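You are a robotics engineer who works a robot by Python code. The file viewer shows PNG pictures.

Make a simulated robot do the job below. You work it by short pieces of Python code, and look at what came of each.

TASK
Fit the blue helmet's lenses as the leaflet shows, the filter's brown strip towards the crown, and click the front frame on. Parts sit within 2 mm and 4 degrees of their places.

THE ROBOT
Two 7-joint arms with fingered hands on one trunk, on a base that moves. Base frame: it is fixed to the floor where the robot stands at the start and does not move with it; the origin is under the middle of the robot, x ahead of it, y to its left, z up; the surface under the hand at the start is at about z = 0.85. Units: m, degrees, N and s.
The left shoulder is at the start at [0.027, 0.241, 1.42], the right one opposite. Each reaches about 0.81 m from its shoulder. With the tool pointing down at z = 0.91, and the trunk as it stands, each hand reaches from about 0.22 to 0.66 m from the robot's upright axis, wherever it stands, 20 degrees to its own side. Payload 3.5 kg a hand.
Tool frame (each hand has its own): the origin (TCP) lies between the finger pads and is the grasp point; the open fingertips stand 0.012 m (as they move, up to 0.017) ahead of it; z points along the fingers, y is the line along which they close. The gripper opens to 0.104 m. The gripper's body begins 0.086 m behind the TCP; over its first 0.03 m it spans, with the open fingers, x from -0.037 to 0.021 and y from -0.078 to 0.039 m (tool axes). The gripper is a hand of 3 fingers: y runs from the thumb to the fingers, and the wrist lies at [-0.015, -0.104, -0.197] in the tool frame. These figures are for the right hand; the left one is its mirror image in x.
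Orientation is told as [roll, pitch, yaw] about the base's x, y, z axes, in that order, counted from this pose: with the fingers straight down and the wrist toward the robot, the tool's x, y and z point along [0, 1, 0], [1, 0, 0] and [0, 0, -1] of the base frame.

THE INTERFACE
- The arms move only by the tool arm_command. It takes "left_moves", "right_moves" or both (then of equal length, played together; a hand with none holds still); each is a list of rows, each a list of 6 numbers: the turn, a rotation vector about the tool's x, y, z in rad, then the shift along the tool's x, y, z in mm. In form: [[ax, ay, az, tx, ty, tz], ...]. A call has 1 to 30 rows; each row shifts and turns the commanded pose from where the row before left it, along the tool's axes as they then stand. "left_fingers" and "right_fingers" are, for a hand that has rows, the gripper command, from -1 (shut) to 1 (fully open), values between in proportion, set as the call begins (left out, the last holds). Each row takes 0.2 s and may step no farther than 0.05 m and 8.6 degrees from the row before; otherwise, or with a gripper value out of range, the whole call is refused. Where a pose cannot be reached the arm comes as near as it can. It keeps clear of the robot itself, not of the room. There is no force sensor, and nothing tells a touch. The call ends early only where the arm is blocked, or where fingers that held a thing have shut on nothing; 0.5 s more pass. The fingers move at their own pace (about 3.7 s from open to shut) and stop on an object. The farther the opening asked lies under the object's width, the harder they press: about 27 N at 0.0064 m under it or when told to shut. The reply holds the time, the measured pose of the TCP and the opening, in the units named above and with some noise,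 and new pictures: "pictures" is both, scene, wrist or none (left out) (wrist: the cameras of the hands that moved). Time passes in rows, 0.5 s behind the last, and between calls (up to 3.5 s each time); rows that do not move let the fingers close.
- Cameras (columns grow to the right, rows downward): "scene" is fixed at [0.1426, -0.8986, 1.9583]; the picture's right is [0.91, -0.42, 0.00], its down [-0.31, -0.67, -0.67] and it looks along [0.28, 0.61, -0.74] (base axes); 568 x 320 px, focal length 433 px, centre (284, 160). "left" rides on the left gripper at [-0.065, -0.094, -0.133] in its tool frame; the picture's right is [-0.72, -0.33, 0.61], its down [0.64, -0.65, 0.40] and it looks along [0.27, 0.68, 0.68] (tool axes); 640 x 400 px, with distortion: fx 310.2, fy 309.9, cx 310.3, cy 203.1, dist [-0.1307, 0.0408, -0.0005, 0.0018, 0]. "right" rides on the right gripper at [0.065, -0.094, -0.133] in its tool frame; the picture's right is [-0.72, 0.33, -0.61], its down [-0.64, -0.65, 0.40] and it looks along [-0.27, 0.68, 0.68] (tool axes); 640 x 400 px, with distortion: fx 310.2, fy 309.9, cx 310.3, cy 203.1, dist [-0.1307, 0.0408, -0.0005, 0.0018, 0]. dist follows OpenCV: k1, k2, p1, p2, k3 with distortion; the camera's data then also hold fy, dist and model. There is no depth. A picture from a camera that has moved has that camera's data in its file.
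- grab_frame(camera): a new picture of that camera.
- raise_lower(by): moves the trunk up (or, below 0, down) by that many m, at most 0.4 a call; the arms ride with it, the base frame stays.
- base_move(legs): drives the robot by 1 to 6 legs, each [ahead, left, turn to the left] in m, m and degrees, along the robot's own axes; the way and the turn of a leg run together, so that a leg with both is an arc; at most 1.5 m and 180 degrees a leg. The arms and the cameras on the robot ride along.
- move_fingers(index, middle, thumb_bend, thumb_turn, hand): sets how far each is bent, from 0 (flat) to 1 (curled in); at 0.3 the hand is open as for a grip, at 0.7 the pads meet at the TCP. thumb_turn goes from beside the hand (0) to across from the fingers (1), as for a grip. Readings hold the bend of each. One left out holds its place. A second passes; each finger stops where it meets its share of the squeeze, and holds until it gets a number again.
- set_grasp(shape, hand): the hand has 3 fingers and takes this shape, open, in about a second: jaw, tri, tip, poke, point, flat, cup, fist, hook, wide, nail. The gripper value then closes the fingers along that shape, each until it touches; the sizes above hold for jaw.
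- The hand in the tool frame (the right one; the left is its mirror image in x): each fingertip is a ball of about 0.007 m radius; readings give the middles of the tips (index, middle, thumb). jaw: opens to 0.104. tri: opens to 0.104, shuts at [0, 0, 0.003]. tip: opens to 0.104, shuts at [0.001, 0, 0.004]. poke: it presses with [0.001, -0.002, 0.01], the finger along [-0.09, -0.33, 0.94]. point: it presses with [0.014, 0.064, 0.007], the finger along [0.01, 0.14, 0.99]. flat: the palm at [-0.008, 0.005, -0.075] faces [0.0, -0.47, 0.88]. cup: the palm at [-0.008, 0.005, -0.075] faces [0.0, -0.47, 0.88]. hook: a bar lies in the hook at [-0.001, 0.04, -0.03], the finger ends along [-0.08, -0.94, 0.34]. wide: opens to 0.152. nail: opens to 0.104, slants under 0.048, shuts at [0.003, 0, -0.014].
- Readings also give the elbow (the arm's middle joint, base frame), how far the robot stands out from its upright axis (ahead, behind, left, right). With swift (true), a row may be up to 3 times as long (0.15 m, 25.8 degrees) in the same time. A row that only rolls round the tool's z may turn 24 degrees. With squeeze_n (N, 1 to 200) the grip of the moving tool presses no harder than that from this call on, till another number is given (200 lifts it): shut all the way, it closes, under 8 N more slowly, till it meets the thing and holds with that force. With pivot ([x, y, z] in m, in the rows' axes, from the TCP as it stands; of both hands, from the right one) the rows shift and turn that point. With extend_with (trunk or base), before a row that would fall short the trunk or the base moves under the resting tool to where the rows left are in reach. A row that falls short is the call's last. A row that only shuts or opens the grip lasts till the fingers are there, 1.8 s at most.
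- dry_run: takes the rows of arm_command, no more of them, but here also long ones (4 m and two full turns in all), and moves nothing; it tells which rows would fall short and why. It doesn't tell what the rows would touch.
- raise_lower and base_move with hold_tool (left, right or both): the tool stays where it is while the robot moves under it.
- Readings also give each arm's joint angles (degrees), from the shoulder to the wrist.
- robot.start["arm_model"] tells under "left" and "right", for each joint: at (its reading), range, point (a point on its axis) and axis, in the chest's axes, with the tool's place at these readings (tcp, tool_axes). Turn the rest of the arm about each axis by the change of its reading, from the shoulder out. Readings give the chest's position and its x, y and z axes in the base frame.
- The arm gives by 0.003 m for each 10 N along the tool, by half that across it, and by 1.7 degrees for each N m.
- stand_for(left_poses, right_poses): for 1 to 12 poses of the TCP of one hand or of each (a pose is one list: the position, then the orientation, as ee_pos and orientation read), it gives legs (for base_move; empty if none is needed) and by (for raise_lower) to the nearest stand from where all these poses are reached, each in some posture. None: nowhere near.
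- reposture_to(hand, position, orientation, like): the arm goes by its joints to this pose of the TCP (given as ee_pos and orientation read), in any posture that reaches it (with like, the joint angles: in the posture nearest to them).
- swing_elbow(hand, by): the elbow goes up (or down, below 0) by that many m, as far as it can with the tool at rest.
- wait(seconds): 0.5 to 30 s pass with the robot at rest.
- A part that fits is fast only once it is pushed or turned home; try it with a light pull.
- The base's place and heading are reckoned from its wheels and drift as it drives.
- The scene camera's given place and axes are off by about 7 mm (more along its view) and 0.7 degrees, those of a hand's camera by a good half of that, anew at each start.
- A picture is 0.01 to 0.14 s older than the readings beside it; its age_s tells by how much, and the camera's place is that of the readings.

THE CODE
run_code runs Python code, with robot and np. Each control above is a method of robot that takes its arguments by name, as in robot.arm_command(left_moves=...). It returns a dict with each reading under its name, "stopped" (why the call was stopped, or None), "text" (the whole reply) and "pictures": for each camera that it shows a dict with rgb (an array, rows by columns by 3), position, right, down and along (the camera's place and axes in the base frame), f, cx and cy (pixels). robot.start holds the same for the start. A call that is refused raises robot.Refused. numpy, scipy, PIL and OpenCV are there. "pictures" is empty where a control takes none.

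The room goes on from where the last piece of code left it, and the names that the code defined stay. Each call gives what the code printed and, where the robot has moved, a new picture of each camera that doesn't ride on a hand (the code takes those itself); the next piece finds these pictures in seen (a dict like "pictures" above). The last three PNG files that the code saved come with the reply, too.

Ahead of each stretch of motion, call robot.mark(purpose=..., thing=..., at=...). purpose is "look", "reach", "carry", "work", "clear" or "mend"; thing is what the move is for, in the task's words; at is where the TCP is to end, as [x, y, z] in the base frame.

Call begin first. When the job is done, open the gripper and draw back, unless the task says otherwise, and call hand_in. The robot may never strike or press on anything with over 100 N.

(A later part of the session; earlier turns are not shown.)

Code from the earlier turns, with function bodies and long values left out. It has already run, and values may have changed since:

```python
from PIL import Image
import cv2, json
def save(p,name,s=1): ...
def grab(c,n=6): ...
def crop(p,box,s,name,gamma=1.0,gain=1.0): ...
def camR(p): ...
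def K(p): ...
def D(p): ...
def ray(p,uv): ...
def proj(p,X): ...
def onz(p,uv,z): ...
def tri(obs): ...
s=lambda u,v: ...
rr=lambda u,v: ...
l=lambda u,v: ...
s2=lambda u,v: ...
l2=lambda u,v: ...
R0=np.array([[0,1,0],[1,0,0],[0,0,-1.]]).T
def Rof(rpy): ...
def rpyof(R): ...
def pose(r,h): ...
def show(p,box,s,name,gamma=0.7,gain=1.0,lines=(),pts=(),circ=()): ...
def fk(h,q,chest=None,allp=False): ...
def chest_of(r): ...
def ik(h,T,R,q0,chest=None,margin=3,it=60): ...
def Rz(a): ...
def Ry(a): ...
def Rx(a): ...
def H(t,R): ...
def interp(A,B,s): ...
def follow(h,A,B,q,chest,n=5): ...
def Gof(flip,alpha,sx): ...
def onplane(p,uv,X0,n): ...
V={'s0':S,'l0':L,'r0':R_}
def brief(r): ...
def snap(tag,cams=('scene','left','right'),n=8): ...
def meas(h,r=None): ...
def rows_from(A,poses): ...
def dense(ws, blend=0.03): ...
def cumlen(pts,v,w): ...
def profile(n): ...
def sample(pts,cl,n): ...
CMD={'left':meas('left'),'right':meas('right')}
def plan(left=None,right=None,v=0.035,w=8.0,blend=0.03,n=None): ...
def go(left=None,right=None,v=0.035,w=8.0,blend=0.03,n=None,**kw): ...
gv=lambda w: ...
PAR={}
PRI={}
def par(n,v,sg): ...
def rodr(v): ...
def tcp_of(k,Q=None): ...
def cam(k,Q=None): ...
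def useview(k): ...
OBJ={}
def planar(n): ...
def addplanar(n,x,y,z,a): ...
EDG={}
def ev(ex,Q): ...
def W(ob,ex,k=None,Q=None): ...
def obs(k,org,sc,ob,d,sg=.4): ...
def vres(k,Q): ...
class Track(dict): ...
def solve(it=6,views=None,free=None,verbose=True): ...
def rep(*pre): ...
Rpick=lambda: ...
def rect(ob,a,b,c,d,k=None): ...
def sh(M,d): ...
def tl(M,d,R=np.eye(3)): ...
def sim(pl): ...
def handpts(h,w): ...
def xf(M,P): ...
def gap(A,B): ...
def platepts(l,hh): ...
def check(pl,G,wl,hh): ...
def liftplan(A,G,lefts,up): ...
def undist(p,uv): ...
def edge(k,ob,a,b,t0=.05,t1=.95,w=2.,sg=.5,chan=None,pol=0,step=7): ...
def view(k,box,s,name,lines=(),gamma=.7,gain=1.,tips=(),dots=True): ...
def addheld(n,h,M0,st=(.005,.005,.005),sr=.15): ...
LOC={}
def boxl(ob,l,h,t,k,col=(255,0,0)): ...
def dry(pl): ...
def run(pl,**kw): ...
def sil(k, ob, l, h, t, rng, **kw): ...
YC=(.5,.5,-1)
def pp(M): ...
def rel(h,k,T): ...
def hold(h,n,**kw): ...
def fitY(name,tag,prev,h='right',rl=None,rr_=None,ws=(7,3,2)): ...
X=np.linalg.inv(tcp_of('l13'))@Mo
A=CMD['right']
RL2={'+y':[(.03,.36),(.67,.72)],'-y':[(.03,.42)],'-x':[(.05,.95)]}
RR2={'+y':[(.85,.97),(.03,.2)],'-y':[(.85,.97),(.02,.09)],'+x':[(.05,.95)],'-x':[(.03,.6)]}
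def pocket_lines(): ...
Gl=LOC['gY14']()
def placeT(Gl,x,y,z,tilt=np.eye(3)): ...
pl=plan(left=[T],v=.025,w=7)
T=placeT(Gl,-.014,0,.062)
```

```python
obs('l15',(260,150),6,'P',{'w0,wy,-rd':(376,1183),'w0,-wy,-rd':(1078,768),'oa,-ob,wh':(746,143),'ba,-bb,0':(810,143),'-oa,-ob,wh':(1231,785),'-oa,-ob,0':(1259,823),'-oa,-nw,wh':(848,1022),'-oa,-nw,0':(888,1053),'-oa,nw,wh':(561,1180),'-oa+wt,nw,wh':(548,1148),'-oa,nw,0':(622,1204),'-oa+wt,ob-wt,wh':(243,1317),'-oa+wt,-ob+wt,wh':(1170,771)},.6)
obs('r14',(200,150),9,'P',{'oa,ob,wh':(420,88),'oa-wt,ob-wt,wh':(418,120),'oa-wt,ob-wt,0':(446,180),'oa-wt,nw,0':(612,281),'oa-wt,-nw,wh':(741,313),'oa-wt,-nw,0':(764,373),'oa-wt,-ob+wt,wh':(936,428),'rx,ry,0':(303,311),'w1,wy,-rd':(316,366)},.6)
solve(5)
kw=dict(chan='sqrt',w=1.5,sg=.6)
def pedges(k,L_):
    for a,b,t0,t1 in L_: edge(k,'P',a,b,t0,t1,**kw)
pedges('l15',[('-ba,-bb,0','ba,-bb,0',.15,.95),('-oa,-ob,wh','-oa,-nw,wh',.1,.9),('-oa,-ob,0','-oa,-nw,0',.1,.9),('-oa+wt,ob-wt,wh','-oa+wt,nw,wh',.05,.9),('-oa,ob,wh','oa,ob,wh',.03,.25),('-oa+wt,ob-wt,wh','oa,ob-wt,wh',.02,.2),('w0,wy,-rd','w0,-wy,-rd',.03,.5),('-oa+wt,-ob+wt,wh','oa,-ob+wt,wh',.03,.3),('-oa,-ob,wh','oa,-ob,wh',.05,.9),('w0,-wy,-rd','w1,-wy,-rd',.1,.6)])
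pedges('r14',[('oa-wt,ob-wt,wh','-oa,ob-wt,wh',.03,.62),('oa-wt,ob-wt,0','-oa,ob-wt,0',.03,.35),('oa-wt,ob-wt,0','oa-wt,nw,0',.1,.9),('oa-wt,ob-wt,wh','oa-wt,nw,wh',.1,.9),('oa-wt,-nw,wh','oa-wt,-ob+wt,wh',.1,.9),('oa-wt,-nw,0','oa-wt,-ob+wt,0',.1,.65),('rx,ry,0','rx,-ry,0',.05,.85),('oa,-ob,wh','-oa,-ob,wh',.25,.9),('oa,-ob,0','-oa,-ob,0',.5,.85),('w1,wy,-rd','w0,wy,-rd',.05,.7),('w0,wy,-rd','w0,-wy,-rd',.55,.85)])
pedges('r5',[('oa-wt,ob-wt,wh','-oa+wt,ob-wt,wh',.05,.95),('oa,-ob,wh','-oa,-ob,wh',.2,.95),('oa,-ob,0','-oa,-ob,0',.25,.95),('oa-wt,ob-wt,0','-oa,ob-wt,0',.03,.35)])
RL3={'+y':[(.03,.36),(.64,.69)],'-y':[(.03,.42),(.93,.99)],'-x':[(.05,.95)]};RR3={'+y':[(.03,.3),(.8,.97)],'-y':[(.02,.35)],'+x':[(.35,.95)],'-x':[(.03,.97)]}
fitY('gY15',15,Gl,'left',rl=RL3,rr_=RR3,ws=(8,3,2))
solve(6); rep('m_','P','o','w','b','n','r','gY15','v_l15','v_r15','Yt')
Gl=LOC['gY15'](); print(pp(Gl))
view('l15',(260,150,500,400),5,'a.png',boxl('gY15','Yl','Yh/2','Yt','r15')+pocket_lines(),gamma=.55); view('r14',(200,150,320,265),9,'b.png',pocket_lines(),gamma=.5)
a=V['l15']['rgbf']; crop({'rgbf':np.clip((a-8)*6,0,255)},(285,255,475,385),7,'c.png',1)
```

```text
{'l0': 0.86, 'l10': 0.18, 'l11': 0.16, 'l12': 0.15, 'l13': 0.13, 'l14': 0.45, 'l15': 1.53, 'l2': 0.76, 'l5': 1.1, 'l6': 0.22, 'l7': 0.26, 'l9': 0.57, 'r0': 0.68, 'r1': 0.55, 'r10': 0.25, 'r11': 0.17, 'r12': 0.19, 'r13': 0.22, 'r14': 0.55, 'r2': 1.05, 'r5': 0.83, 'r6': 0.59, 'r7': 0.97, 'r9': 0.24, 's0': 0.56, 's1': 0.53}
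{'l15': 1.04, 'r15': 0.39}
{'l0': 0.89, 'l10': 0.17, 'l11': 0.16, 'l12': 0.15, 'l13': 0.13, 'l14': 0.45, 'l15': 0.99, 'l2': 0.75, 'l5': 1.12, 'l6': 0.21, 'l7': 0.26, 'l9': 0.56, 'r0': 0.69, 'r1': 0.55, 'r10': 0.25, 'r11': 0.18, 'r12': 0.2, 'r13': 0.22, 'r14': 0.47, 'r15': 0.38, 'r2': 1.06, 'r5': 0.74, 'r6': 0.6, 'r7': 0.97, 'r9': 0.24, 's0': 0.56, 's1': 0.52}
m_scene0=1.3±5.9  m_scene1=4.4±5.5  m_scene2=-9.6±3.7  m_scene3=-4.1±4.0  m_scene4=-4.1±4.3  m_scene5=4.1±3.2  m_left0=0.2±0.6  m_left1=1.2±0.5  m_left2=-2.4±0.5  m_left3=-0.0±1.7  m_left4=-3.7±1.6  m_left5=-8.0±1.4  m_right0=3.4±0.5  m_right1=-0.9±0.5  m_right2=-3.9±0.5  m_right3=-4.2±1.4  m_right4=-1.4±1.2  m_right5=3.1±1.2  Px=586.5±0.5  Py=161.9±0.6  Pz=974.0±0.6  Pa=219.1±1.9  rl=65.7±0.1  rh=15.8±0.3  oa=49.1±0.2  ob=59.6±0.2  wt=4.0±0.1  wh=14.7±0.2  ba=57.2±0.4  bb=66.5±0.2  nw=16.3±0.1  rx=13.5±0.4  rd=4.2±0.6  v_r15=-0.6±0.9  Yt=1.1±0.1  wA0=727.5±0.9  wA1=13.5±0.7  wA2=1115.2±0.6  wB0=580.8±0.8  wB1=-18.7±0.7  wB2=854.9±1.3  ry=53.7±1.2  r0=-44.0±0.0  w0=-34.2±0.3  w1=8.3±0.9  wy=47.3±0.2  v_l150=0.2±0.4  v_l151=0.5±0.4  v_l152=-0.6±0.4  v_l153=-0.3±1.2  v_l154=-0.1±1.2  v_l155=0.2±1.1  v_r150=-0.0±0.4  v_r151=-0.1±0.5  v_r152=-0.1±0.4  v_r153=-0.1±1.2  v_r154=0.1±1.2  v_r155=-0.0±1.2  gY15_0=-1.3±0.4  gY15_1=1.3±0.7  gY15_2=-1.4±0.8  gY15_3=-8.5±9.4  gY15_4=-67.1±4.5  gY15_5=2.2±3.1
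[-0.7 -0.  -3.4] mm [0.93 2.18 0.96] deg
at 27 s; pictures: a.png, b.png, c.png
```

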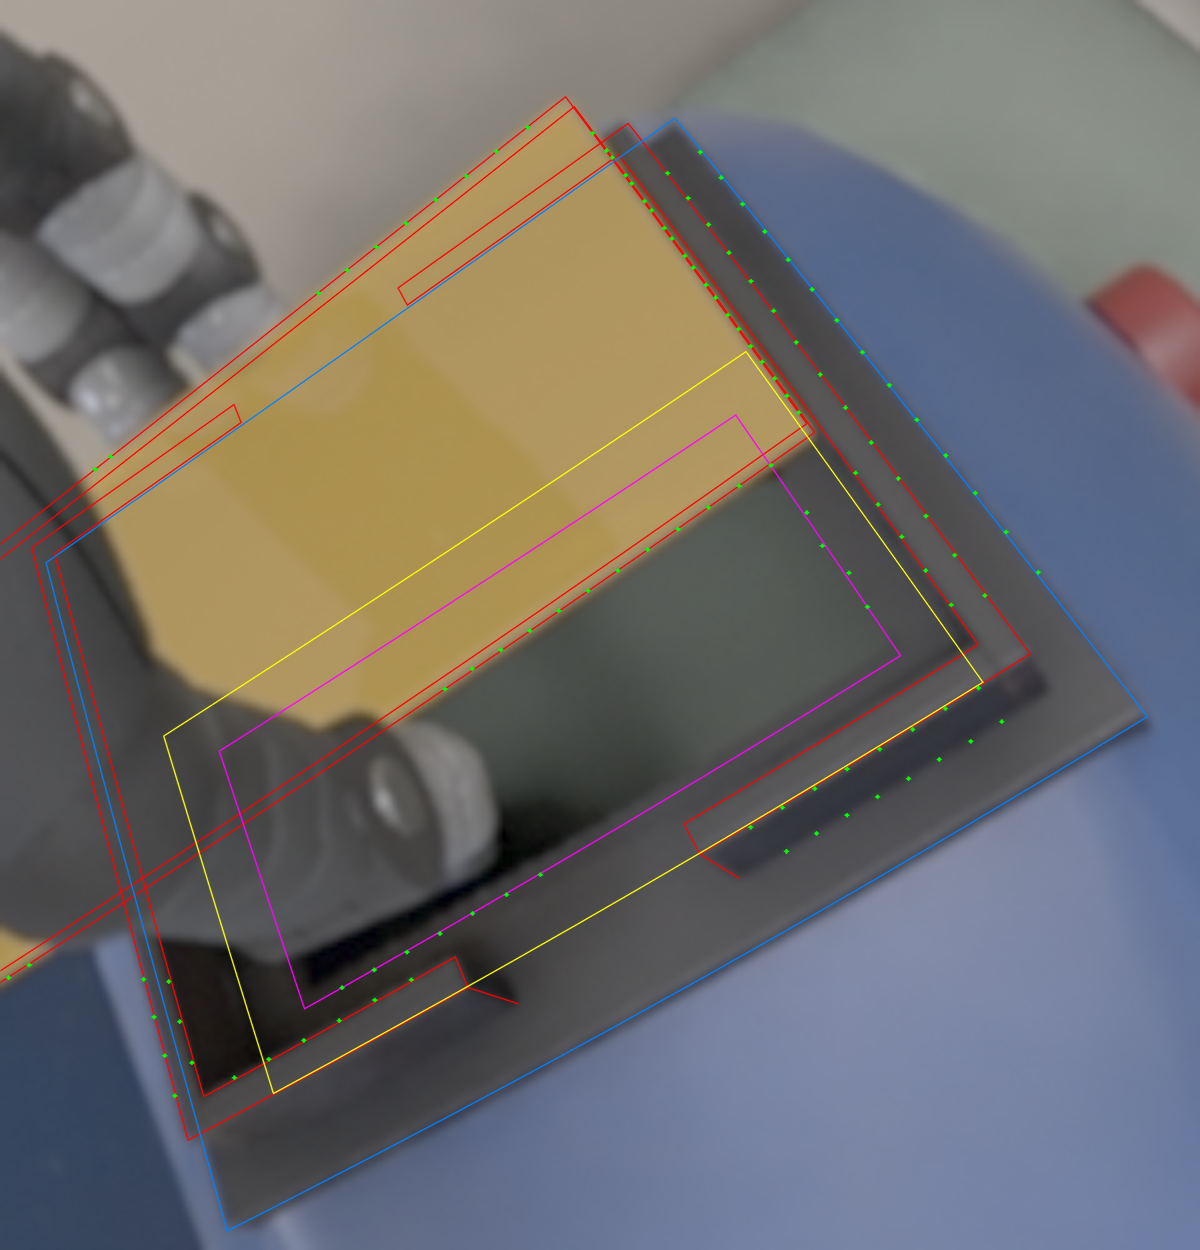

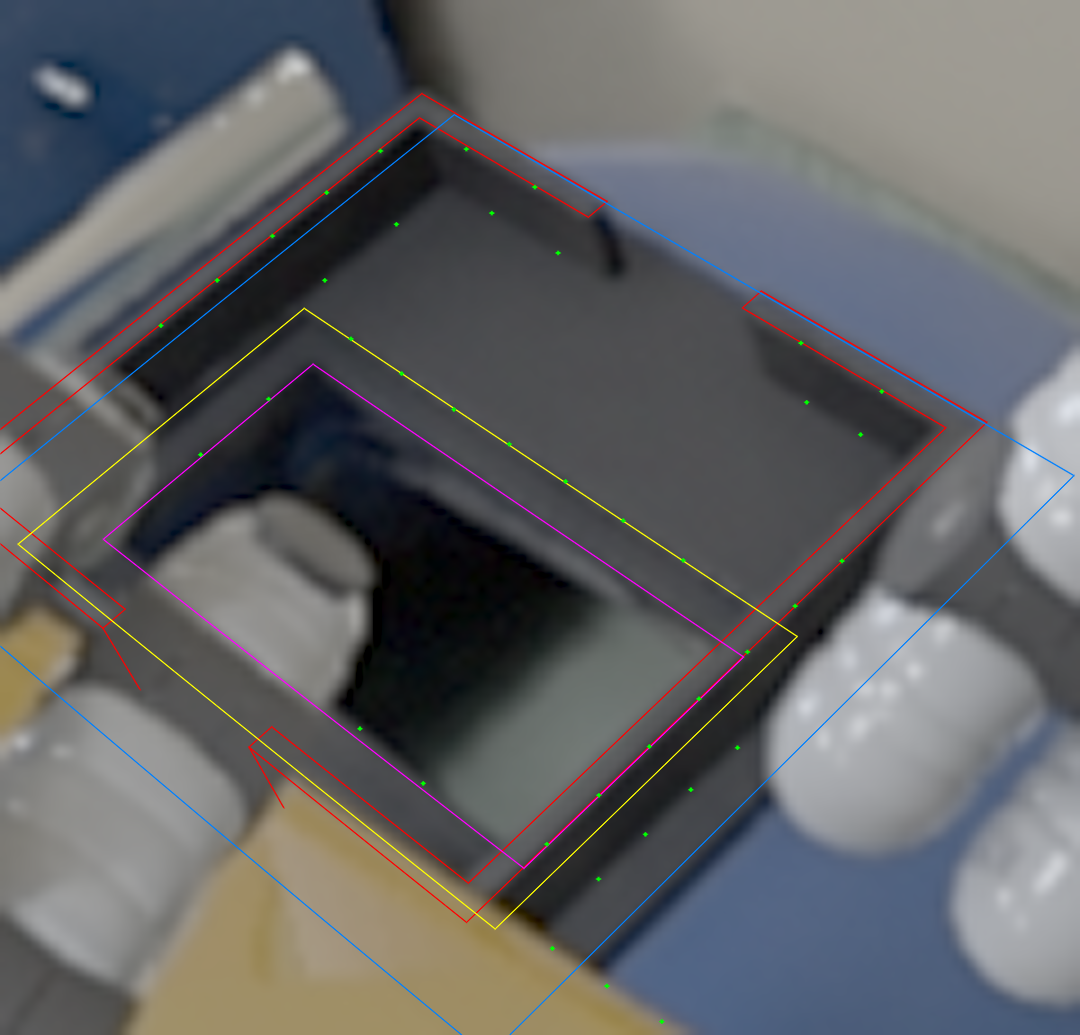

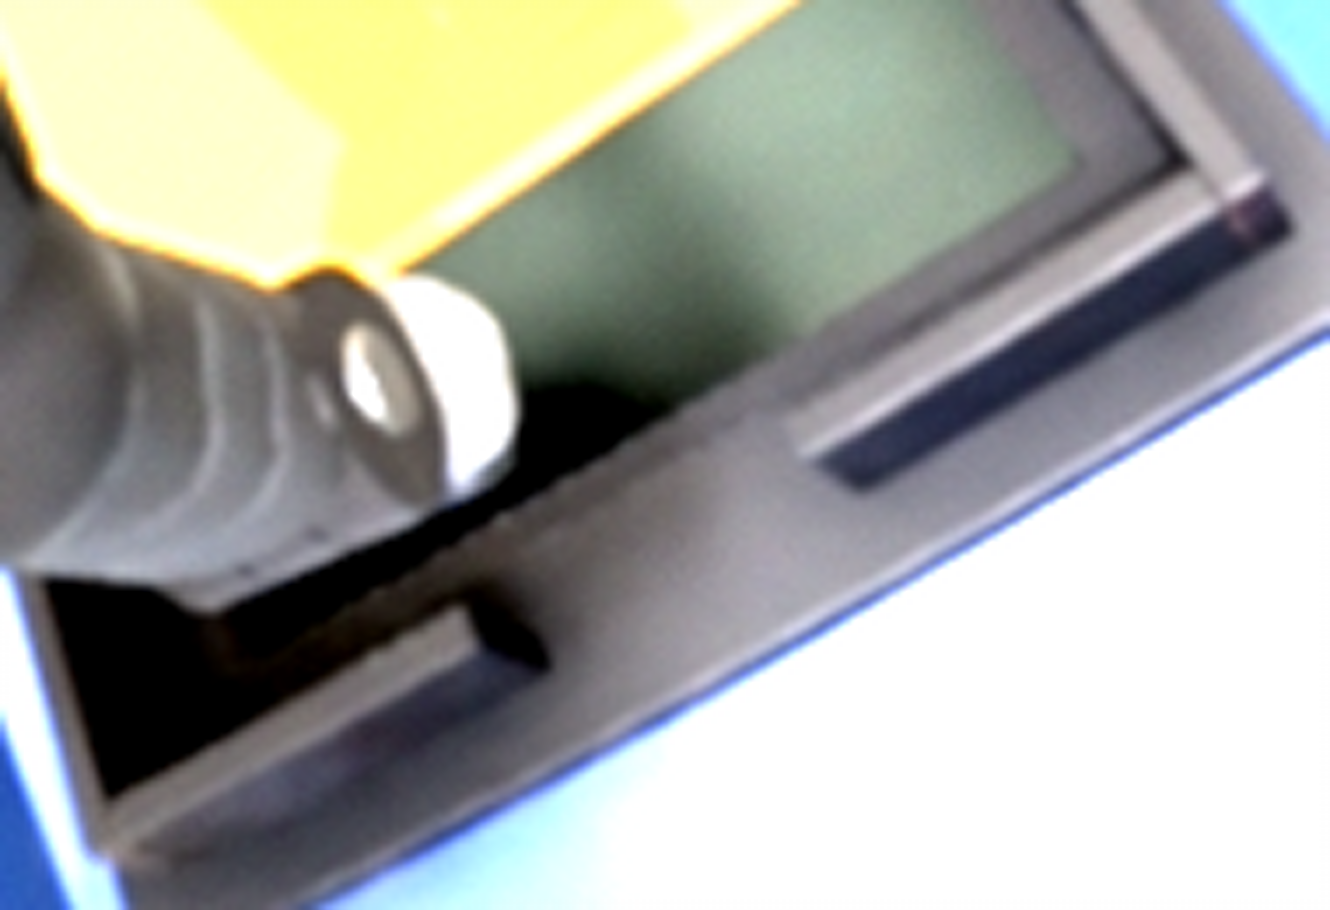

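```python
edge('l15','P','w0,wy,-rd','w0,-wy,-rd',.05,.5,chan='sqrt',w=5,sg=.6)
edge('l15','P','-oa,-ob,wh','oa,-ob,wh',.03,.8,chan='sqrt',w=3,sg=.6)
edge('r14','P','w0,wy,-rd','w0,-wy,-rd',.55,.85,chan='sqrt',w=3,sg=.6)
solve(5,verbose=False)
for k in ('l15',):
    for key,(rays,sg) in list(EDG[k].items()):
        p=cam(k); A,B=(W(key[0],key[1],k)-p['position'])@camR(p); nn=np.cross(A,B); print(key,(rays@nn/np.hypot(*nn[:2])*310).round(1))
rep('P','o','w','b','n','r','gY15')
def ortho(k,z,name=None,gain=3,gamma=.7,sc=8,ob='P',rx=(-.065,.065),ry=(-.075,.075)):
    p=cam(k); xs=np.arange(rx[1],rx[0],-.001/sc); ys=np.arange(ry[1],ry[0],-.001/sc); XX,YY=np.meshgrid(xs,ys,indexing='ij')
    M=OBJ[ob](PAR,k); Pw=np.stack([XX,YY,np.full_like(XX,z)],-1).reshape(-1,3)@M[:3,:3].T+M[:3,3]
    uv=(proj(p,Pw)-.5).reshape(*XX.shape,2).astype(np.float32)
    a=cv2.remap(p['rgbf'],uv[...,0],uv[...,1],cv2.INTER_CUBIC); a=np.ascontiguousarray((255*np.clip(a*gain/255,0,1)**gamma).astype(np.uint8))
    for x in np.arange(-60,61,10):
        for y in np.arange(-70,71,10):
            cv2.circle(a,(int(round((ry[1]*1000-y)*sc)),int(round((rx[1]*1000-x)*sc))),3 if x==0 or y==0 else 1,(255,0,0),-1)
    if name: Image.fromarray(a).save(name)
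    return a
Pi=np.linalg.inv(OBJ['P'](PAR,None))
for u,v in ((510,527),(750,410),(900,340),(1100,215),(215,630),(235,675)): print((Pi@np.r_[onz(cam('l15'),(285+u/7,255+v/7),PAR['Pz']),1])[:3])
ortho('l15',0,'a.png',4);ortho('r14',0,'b.png',4);ortho('l0',0,'c.png',4);
```

```text
('P', '[(-ba,-bb,0),(ba,-bb,0)]') [ 0.5  0.3  0.3  0.2  0.1  0.1 -0.1 -0.1 -0.1 -0.2 -0.3 -0.3 -0.4 -0.4]
('P', '[(-oa,-ob,wh),(-oa,-nw,wh)]') [-0.4 -0.4 -0.5 -0.5 -0.5 -0.5 -0.5 -0.6]
('P', '[(-oa,-ob,0),(-oa,-nw,0)]') [-0.  -0.2  0.  -0.1 -0.  -0.1 -0.1 -0.1]
('P', '[(-oa+wt,ob-wt,wh),(-oa+wt,nw,wh)]') [-0.4 -0.3 -0.2 -0.3 -0.4 -0.3]
('P', '[(-oa,ob,wh),(oa,ob,wh)]') [-0.3 -0.1 -0.1 -0.2]
('P', '[(-oa+wt,ob-wt,wh),(oa,ob-wt,wh)]') [-0.4 -0.5 -0.5]
('P', '[(w0,wy,-rd),(w0,-wy,-rd)]') [ 0.2 -0.   0.2  0.1 -0.2 -0.2 -0.2  0.2]
('P', '[(-oa+wt,-ob+wt,wh),(oa,-ob+wt,wh)]') [0.3 0.1 0.2 0.2 0.3]
('P', '[(-oa,-ob,wh),(oa,-ob,wh)]') [-0.2 -0.3 -0.2 -0.2 -0.1 -0.3 -0.1 -0.1  0.   0.2  0.2  0.1  0.3  0.4]
('P', '[(w0,-wy,-rd),(w1,-wy,-rd)]') [-0.3  0.5 -0.9  0.4]
('gY15', '[(-Yl,Yh/2,-Yt),(Yl,Yh/2,-Yt)]') [-0.1  0.  -0.1  0.   0.   0.   0.  -0.1]
('gY15', '[(-Yl,Yh/2,-Yt ),(Yl,Yh/2,-Yt)]') [ 0.1 -0. ]
('gY15', '[(-Yl,-Yh/2,Yt),(Yl,-Yh/2,Yt)]') [-0.3 -0.  -0.  -0.1  0.1 -0.   0.1  0.1  0.1  0.2  0.3 -0. ]
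('gY15', '[(-Yl,-Yh/2,Yt ),(Yl,-Yh/2,Yt)]') [-0.2 -0.1]
('gY15', '[(-Yl,-Yh/2,-Yt),(-Yl,Yh/2,-Yt)]') [-0.   0.1  0.   0.1  0.1  0.1  0.2  0.2  0.2  0.1]
('gY15', '[(-Yl,-Yh/2,Yt),(-Yl,Yh/2,Yt)]') [-0.2 -0.2 -0.1 -0.1 -0.1 -0.1  0.   0.   0.  -0.3]
Px=586.5±0.5  Py=162.0±0.6  Pz=973.9±0.6  Pa=218.8±1.9  rl=65.7±0.1  rh=15.8±0.3  oa=49.3±0.2  ob=59.6±0.2  wt=3.9±0.1  wh=14.7±0.2  ba=57.2±0.4  bb=66.5±0.2  nw=16.3±0.1  rx=13.9±0.4  rd=4.2±0.6  wA0=727.5±0.9  wA1=13.5±0.7  wA2=1115.2±0.6  wB0=580.8±0.8  wB1=-18.7±0.7  wB2=854.8±1.3  ry=53.8±1.2  r0=-44.0±0.0  w0=-32.5±0.3  w1=8.7±0.9  wy=47.5±0.2  gY15_0=-1.2±0.4  gY15_1=1.3±0.7  gY15_2=-1.2±0.8  gY15_3=-10.3±9.5  gY15_4=-67.3±4.5  gY15_5=1.9±3.1
[-0.0359  0.0145  0.    ]
[-0.0378 -0.0111  0.    ]
[-0.0394 -0.0262  0.    ]
[-0.0392 -0.0469  0.    ]
[-0.0301  0.0474  0.    ]
[-0.0351  0.0468  0.    ]
at 27 s; pictures: a.png, b.png, c.png
```

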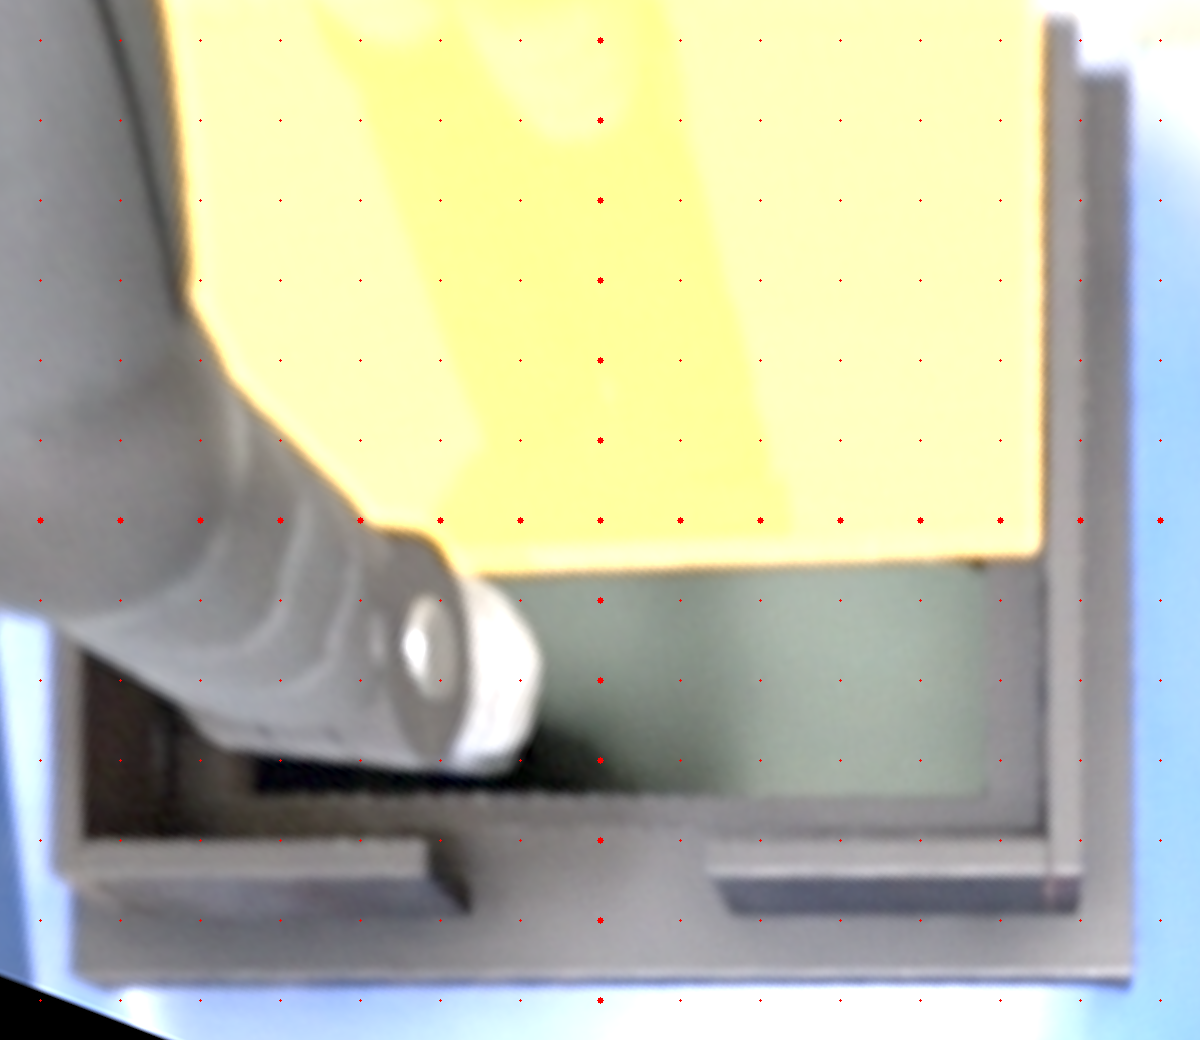

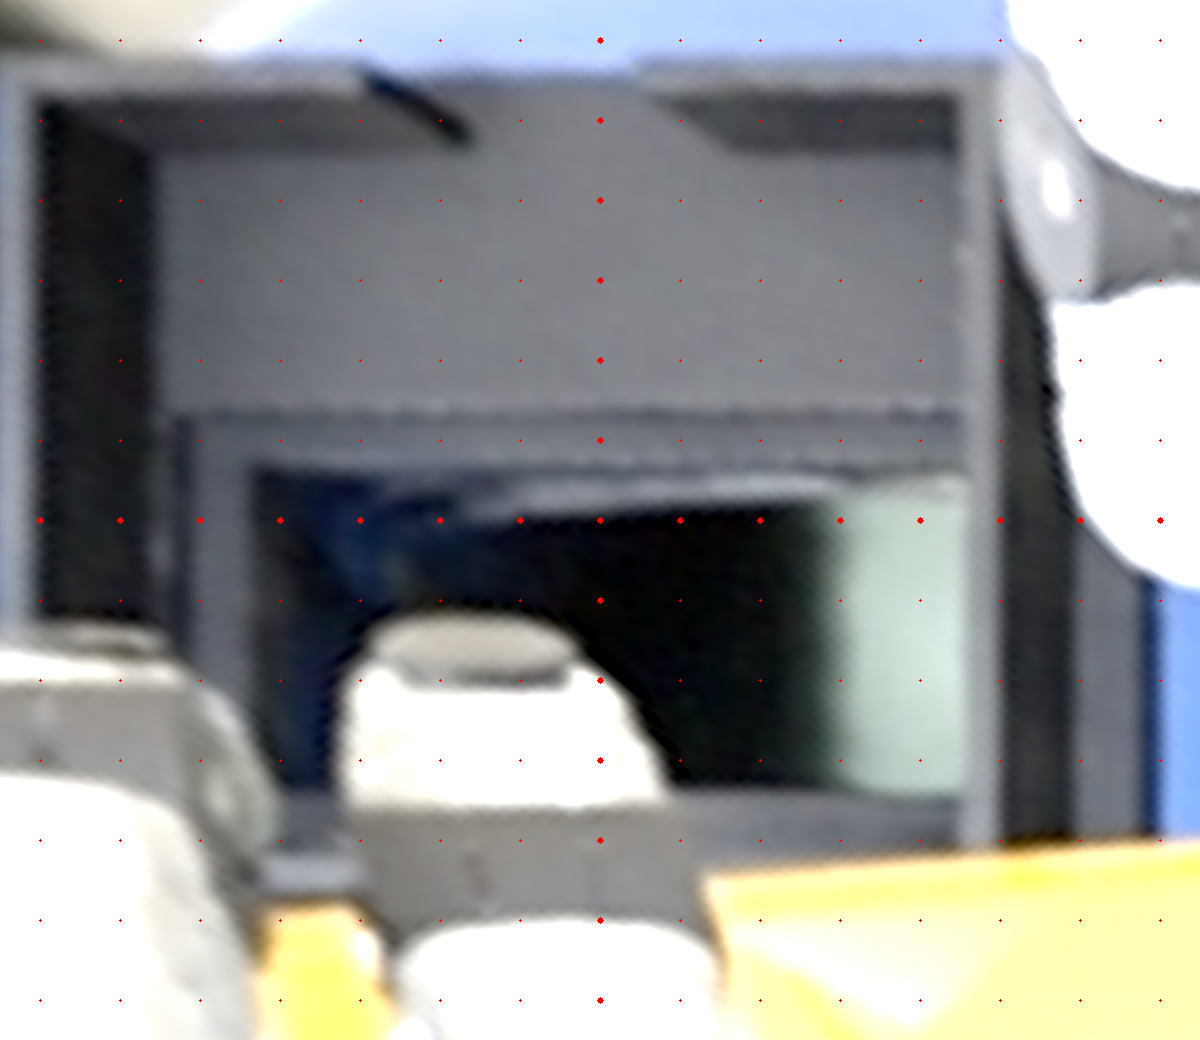

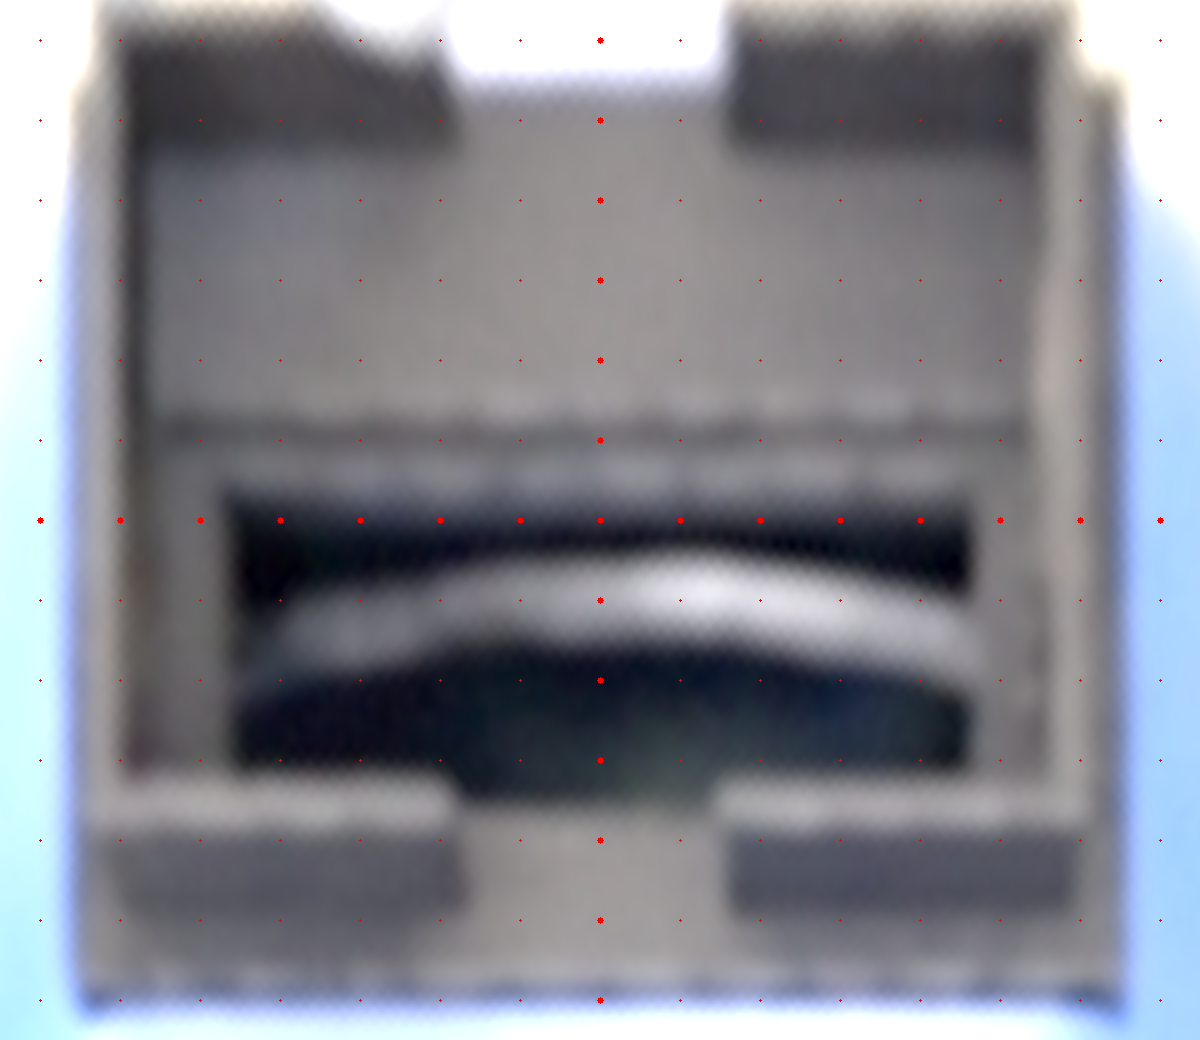

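```python
PAR['r0']=-.0383; Gl=LOC['gY15']()
def inP(ob,k): return np.linalg.inv(OBJ['P'](PAR,k))@OBJ[ob](PAR,k)@H([0,0,0],R0.T)
print('now',pp(inP('gY15','l15')))
T=placeT(Gl,-.0122,0,.0185)
r=go(left=[rel('left','l15',T)],v=.012,w=3)
snap(16,('left','right'));useview('l16');useview('r16')
RR3={'+y':[(.03,.3),(.85,.97)],'-y':[(.02,.35)],'+x':[(.5,.95)],'-x':[(.03,.97)]}
fitY('gY16',16,Gl,'left',rl=RL3,rr_=RR3,ws=(5,3,2))
print(pp(LOC['gY16']()),'in pocket',pp(inP('gY16','l16')))
view('l16',(200,110,480,400),4,'a.png',boxl('gY16','Yl','Yh/2','Yt','r16')+pocket_lines(),gamma=.55); view('r16',(170,130,340,290),6,'b.png',boxl('gY16','Yl','Yh/2','Yt','r16')+pocket_lines(),gamma=.55)
```

```text
now [-12.6   0.1  60.2] mm [-3.74 -0.66  0.06] deg
6 rows: every row is in reach
t 28.8 stopped None
left [0.5726, 0.1607, 0.9906] [-2.0, -0.6, 13.5] w 0.0425 bend [0.53, 0.53, 0.53, 1.0] q [38.3, 12.2, -31.9, 86.1, 4.1, -81.9, 43.7]
    tips [[-0.0063, 0.0297, 0.0057], [0.0112, 0.0291, 0.0036], [0.0007, -0.0314, 0.0022]]
right [0.5572, -0.0199, 1.1203] [44.4, 8.2, 35.0] w 0.0213 bend [0.62, 0.61, 0.62, 1.0] q [60.7, 3.7, -20.3, 53.0, 64.9, -86.0, 3.8]
    tips [[0.0074, 0.0181, 0.0044], [-0.0109, 0.0193, 0.0035], [-0.0001, -0.0188, 0.0033]]
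left err mm [-0.9  1.2 -0.3] deg [ 0.25  0.21 -0.08]
{'l16': 0.5, 'r16': 0.54}
[-2.   1.6 -2.7] mm [-0.63  1.71  1.04] deg in pocket [-12.3  -0.1  19.4] mm [-0.27 -1.25 -0.09] deg
at 29 s; pictures: scene, a.png, b.png
```

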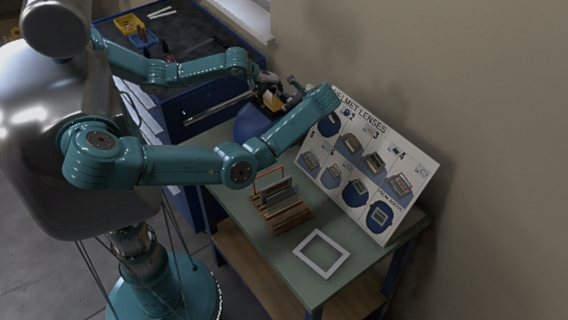

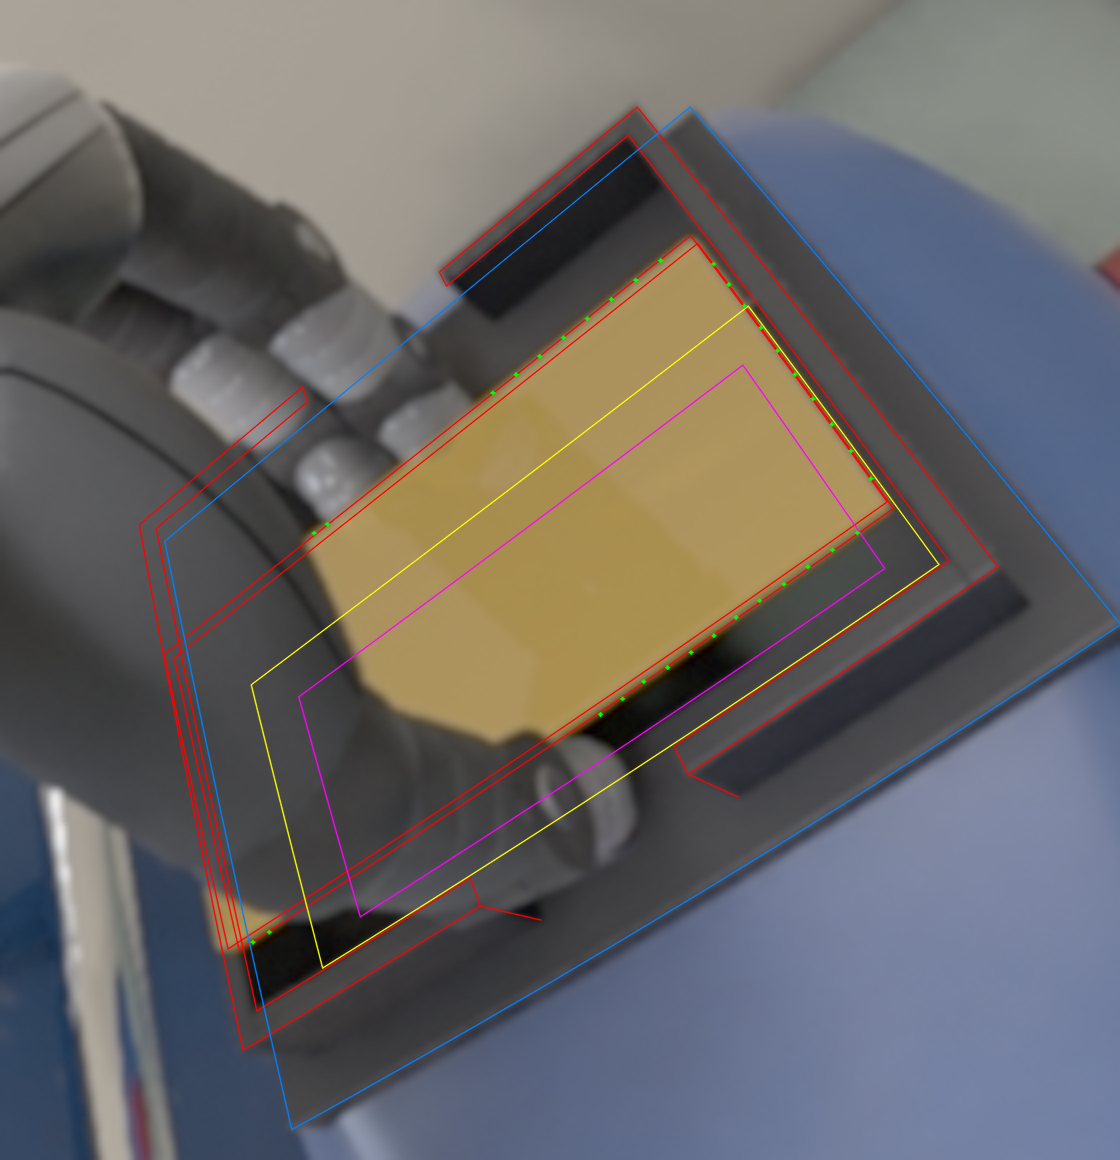

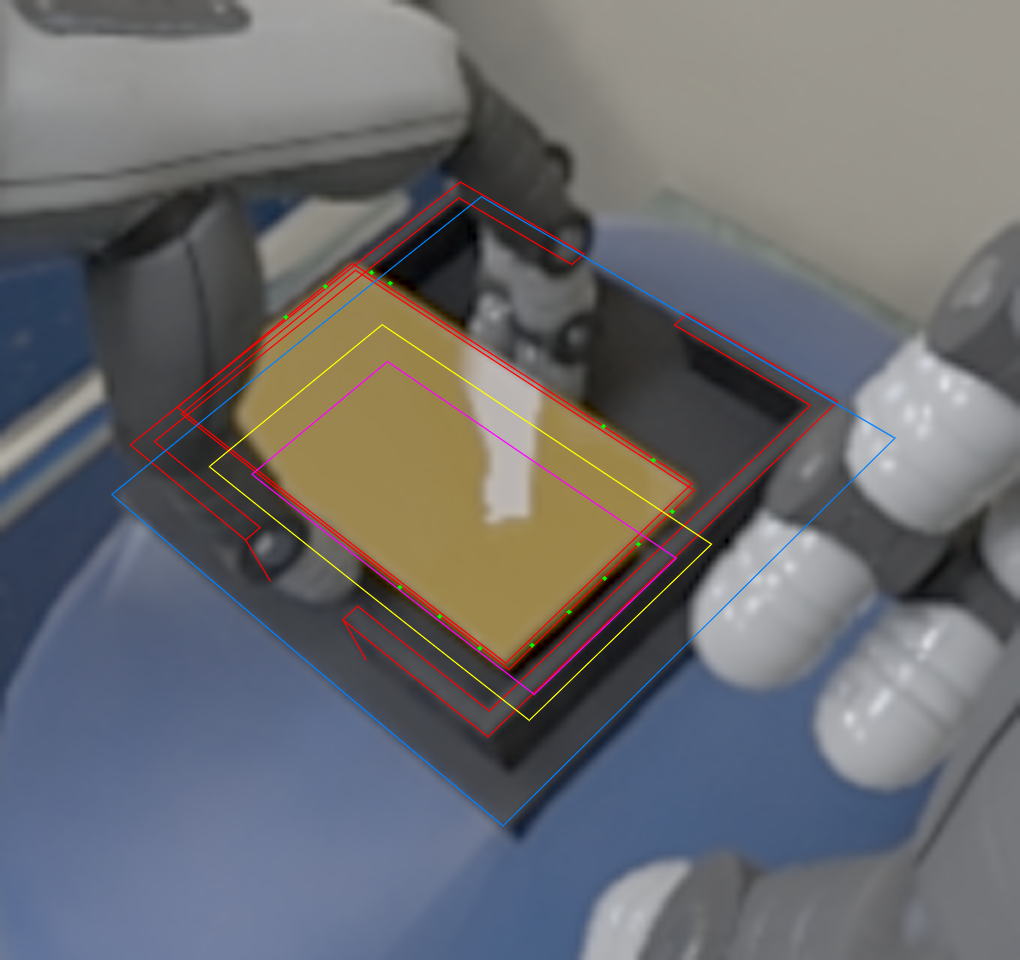

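```python
def drop_obj(ob):
    for k in EDG:
        for key in [q for q in EDG[k] if q[0]==ob]: del EDG[k][key]
drop_obj('gY16'); drop_obj('gY15')
kw=dict(chan='sqrt',w=2,sg=.6)
PL=[('-ba,-bb,0','ba,-bb,0',.05,.95),('-oa,-ob,wh','-oa,-nw,wh',.1,.9),('-oa,-ob,0','-oa,-nw,0',.1,.9),('-oa+wt,ob-wt,wh','-oa+wt,nw,wh',.05,.6),('-oa,ob,wh','oa,ob,wh',.02,.12),('-oa,-ob,wh','oa,-ob,wh',.05,.9),('oa-wt,-nw,wh','oa-wt,-ob+wt,wh',.1,.9),('oa-wt,-nw,0','oa-wt,-ob+wt,0',.1,.85),('oa,-nw,wh','oa,-ob,wh',.1,.9),('-oa+wt,-ob+wt,wh','oa-wt,-ob+wt,wh',.8,.98),('-oa+wt,ob-wt,wh','oa,ob-wt,wh',.01,.09)]
PR=[('oa-wt,-nw,wh','oa-wt,-ob+wt,wh',.1,.9),('oa-wt,-nw,0','oa-wt,-ob+wt,0',.1,.65),('oa,-ob,wh','-oa,-ob,wh',.25,.95),('oa,-ob,0','-oa,-ob,0',.5,.95),('-ba,-bb,0','-ba,bb,0',.05,.45),('oa,-nw,wh','oa,-ob,wh',.1,.9)]
RL3={'+y':[(.03,.36),(.64,.69)],'-y':[(.03,.42),(.93,.99)],'-x':[(.05,.95)],'+x':[(.02,.15)]}
for it_ in range(2):
    pedges('l16',PL); pedges('r16',PR+[('oa-wt,ob-wt,wh','-oa,ob-wt,wh',.03,.25)]); pedges('r15',PR)
    for k,rg in (('l15',RL3),('l16',RL3),('r15',RR3),('r16',RR3)): sil(k,'gY15','Yl','Yh/2','Yt',rg,w=3,chan=YC)
    solve(4,verbose=False)
print({k:round(float(np.sqrt(np.mean(vres(k,PAR)**2))),2) for k in ('l15','l16','r15','r16')})
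rep('m_','P','o','w','b','n','r','v_l16','v_r16')
print(pp(LOC['gY15']()),'in pocket',pp(inP('gY15','l16')))
view('l16',(200,110,480,400),4,'a.png',boxl('gY15','Yl','Yh/2','Yt','r16')+pocket_lines(),gamma=.55); view('r16',(170,130,340,290),6,'b.png',boxl('gY15','Yl','Yh/2','Yt','r16')+pocket_lines(),gamma=.55,tips=['left'])
```

```text
{'l15': 1.12, 'l16': 2.09, 'r15': 0.41, 'r16': 0.54}
m_scene0=1.1±5.9  m_scene1=4.2±5.5  m_scene2=-9.3±3.6  m_scene3=-4.1±4.0  m_scene4=-3.9±4.3  m_scene5=4.2±3.1  m_left0=0.3±0.5  m_left1=1.4±0.5  m_left2=-2.3±0.5  m_left3=1.5±1.4  m_left4=-3.7±1.5  m_left5=-9.0±1.3  m_right0=3.7±0.5  m_right1=-1.0±0.5  m_right2=-4.0±0.4  m_right3=-4.1±1.3  m_right4=-1.8±1.2  m_right5=3.4±1.2  Px=586.6±0.4  Py=161.6±0.5  Pz=974.4±0.5  Pa=218.7±1.6  rl=65.7±0.1  rh=15.8±0.3  oa=49.4±0.1  ob=59.6±0.1  wt=4.1±0.1  wh=14.5±0.1  ba=57.7±0.2  bb=66.6±0.2  nw=16.3±0.1  rx=13.7±0.4  rd=4.3±0.6  wA0=727.4±0.9  wA1=13.2±0.7  wA2=1115.4±0.6  wB0=580.8±0.8  wB1=-18.9±0.6  wB2=855.5±1.3  ry=53.6±1.2  r0=-38.3±0.0  w0=-32.4±0.3  w1=8.6±0.9  wy=47.5±0.2  v_l160=0.4±0.3  v_l161=0.1±0.3  v_l162=-0.7±0.3  v_l163=-0.2±1.1  v_l164=-0.1±1.1  v_l165=0.1±1.0  v_r160=-0.3±0.3  v_r161=0.0±0.4  v_r162=-0.1±0.4  v_r163=0.0±1.1  v_r164=0.2±1.1  v_r165=0.6±1.1
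[-0.9  0.9 -2.7] mm [0.3  2.17 1.2 ] deg in pocket [-12.5   1.3  18.2] mm [ 0.17 -0.33 -0.23] deg
at 29 s; pictures: a.png, b.png
```

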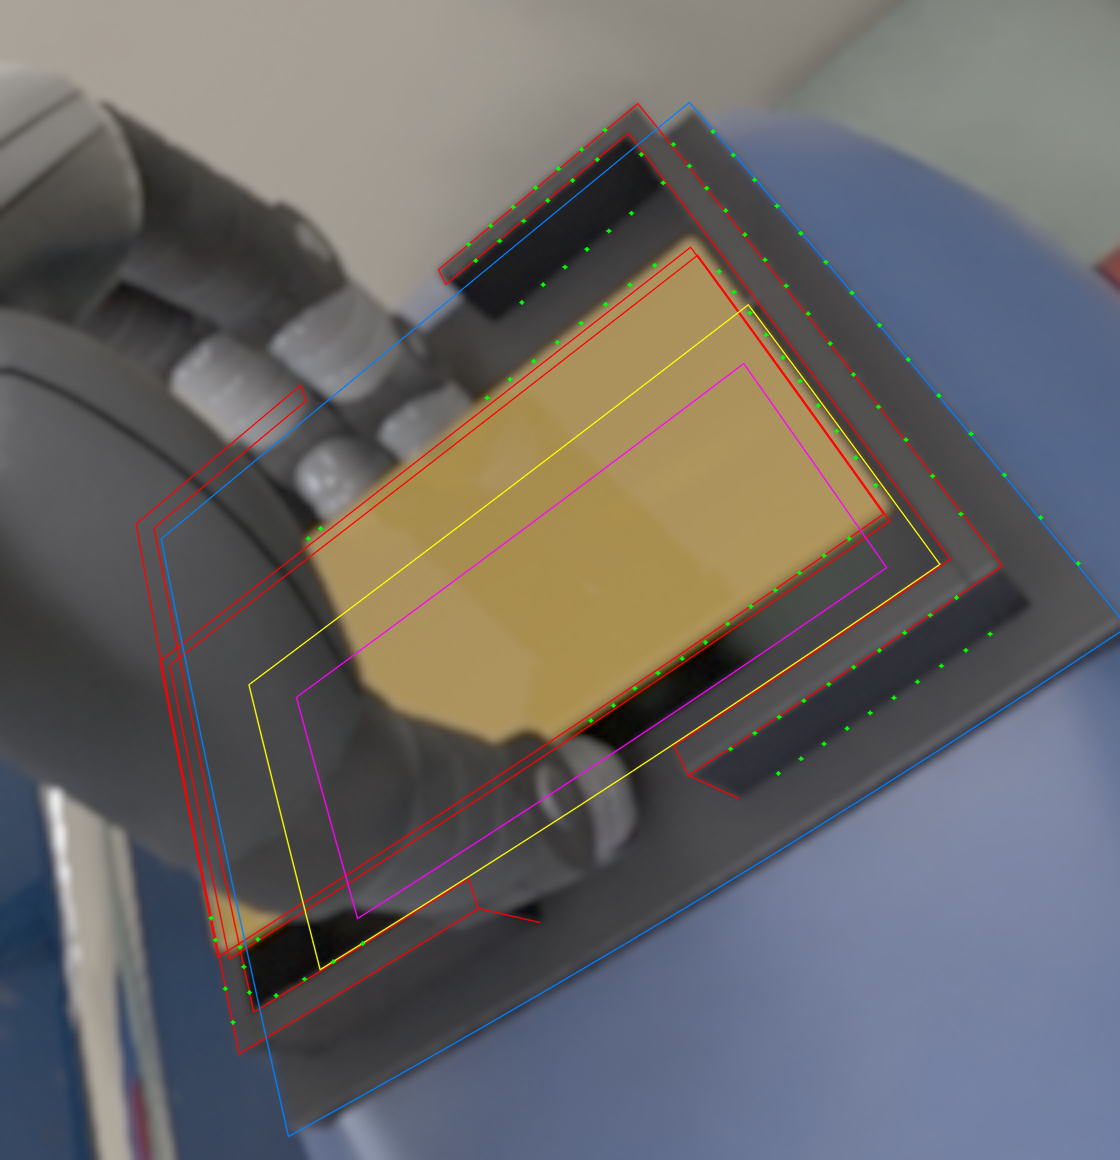

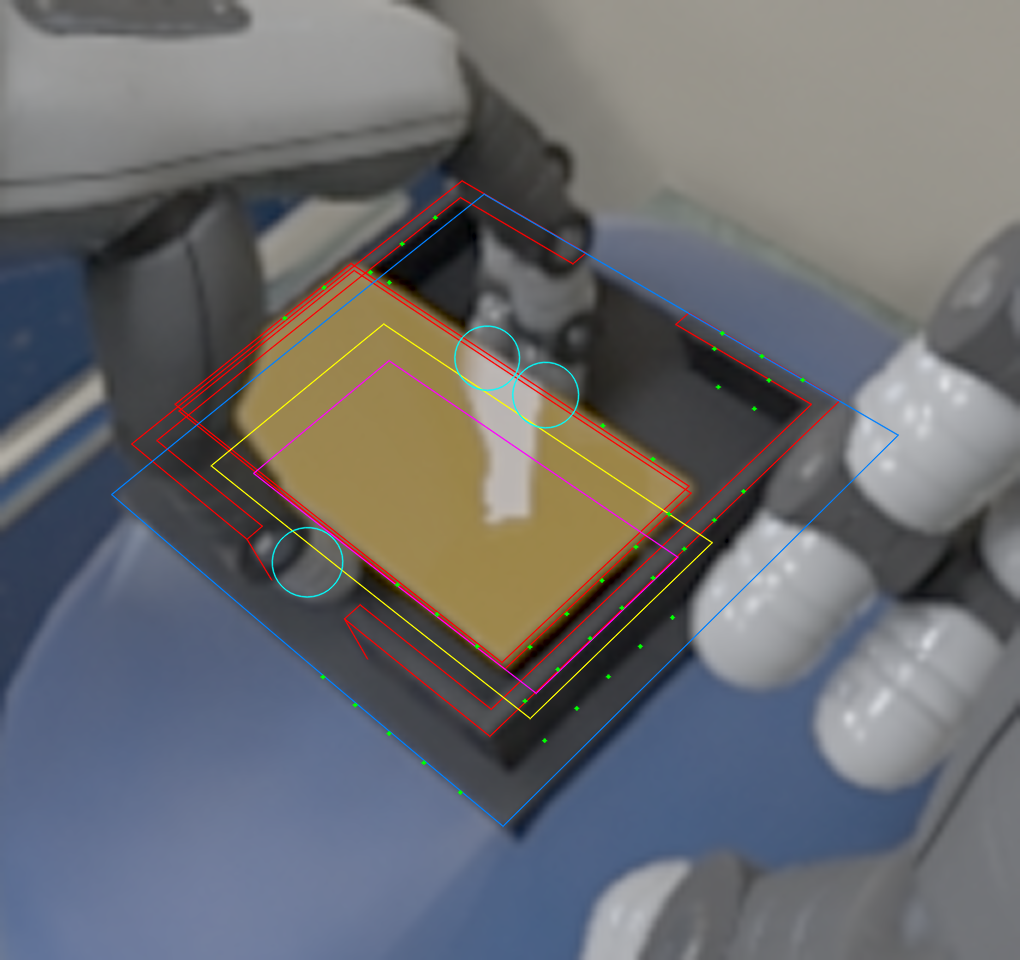

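```python
MC={}
for k,p in V.items():
    if p['cam']=='scene': continue
    X=np.linalg.inv(meas(p['cam'],p['rd']))@H(p['position'],camR(p)); MC.setdefault(p['cam'],[]).append(X); print(k,pp(X))
print(np.abs(V['l16']['rgbf']-V['l15']['rgbf'])[170:300,290:420].mean())
```

```text
l0 [ -66.2  -92.4 -132.1] mm [ -38.89  -47.92 -134.43] deg
r0 [  63.7  -96.2 -132.4] mm [-39.02  48.   134.13] deg
l1 [ -64.6  -93.3 -132. ] mm [ -38.85  -47.93 -134.39] deg
r1 [  64.1  -93.2 -132.1] mm [-38.98  47.92 134.22] deg
l2 [ -65.1  -92.9 -134. ] mm [ -38.96  -47.86 -134.29] deg
r2 [  64.7  -95.3 -131.8] mm [-38.78  47.94 134.42] deg
r3 [  63.9  -93.6 -132.9] mm [-38.71  47.84 134.45] deg
r4 [  65.4  -95.7 -131.6] mm [-38.85  47.79 134.49] deg
l5 [ -64.2  -94.1 -130.9] mm [ -38.68  -48.   -134.23] deg
r5 [  62.4  -95.  -132. ] mm [-38.78  48.01 134.41] deg
l6 [ -66.8  -93.7 -132.5] mm [ -38.92  -47.95 -134.49] deg
r6 [  64.5  -96.  -130.8] mm [-38.8   48.04 134.37] deg
l7 [ -65.5  -94.7 -132.6] mm [ -38.74  -47.77 -134.3 ] deg
r7 [  64.2  -96.3 -130.8] mm [-38.7   48.18 134.42] deg
l8 [ -65.5  -93.9 -131.8] mm [ -38.63  -47.95 -134.28] deg
r8 [  63.5  -96.5 -132.3] mm [-38.89  48.05 134.41] deg
l9 [ -65.5  -93.9 -131.8] mm [ -38.63  -47.95 -134.28] deg
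r9 [  63.5  -96.5 -132.3] mm [-38.89  48.05 134.41] deg
l10 [ -63.9  -94.6 -133.9] mm [ -38.83  -47.73 -134.28] deg
r10 [  64.1  -92.4 -132.8] mm [-38.86  47.93 134.25] deg
l11 [ -64.3  -94.  -131.9] mm [ -38.81  -47.99 -134.34] deg
r11 [  64.   -92.4 -132.7] mm [-38.85  47.92 134.25] deg
l12 [ -64.3  -94.3 -130.8] mm [ -38.99  -48.   -134.35] deg
r12 [  64.1  -92.5 -132.8] mm [-38.87  47.93 134.22] deg
l13 [ -64.2  -94.3 -130.9] mm [ -38.98  -48.   -134.35] deg
r13 [  64.1  -92.6 -132.6] mm [-38.89  47.93 134.22] deg
l14 [ -64.2  -94.3 -130.9] mm [ -38.94  -47.98 -134.36] deg
r14 [  63.8  -94.1 -132.8] mm [-38.98  47.9  134.31] deg
l15 [ -64.8  -93.4 -132.9] mm [ -38.87  -47.81 -134.35] deg
r15 [  63.4  -94.1 -133. ] mm [-38.8   47.96 134.41] deg
l16 [ -65.6  -91.8 -132.8] mm [ -38.65  -47.91 -134.43] deg
r16 [  63.4  -94.1 -132.9] mm [-38.8   47.97 134.41] deg
12.642613
at 29 s; pictures: none, as the robot has not moved
```

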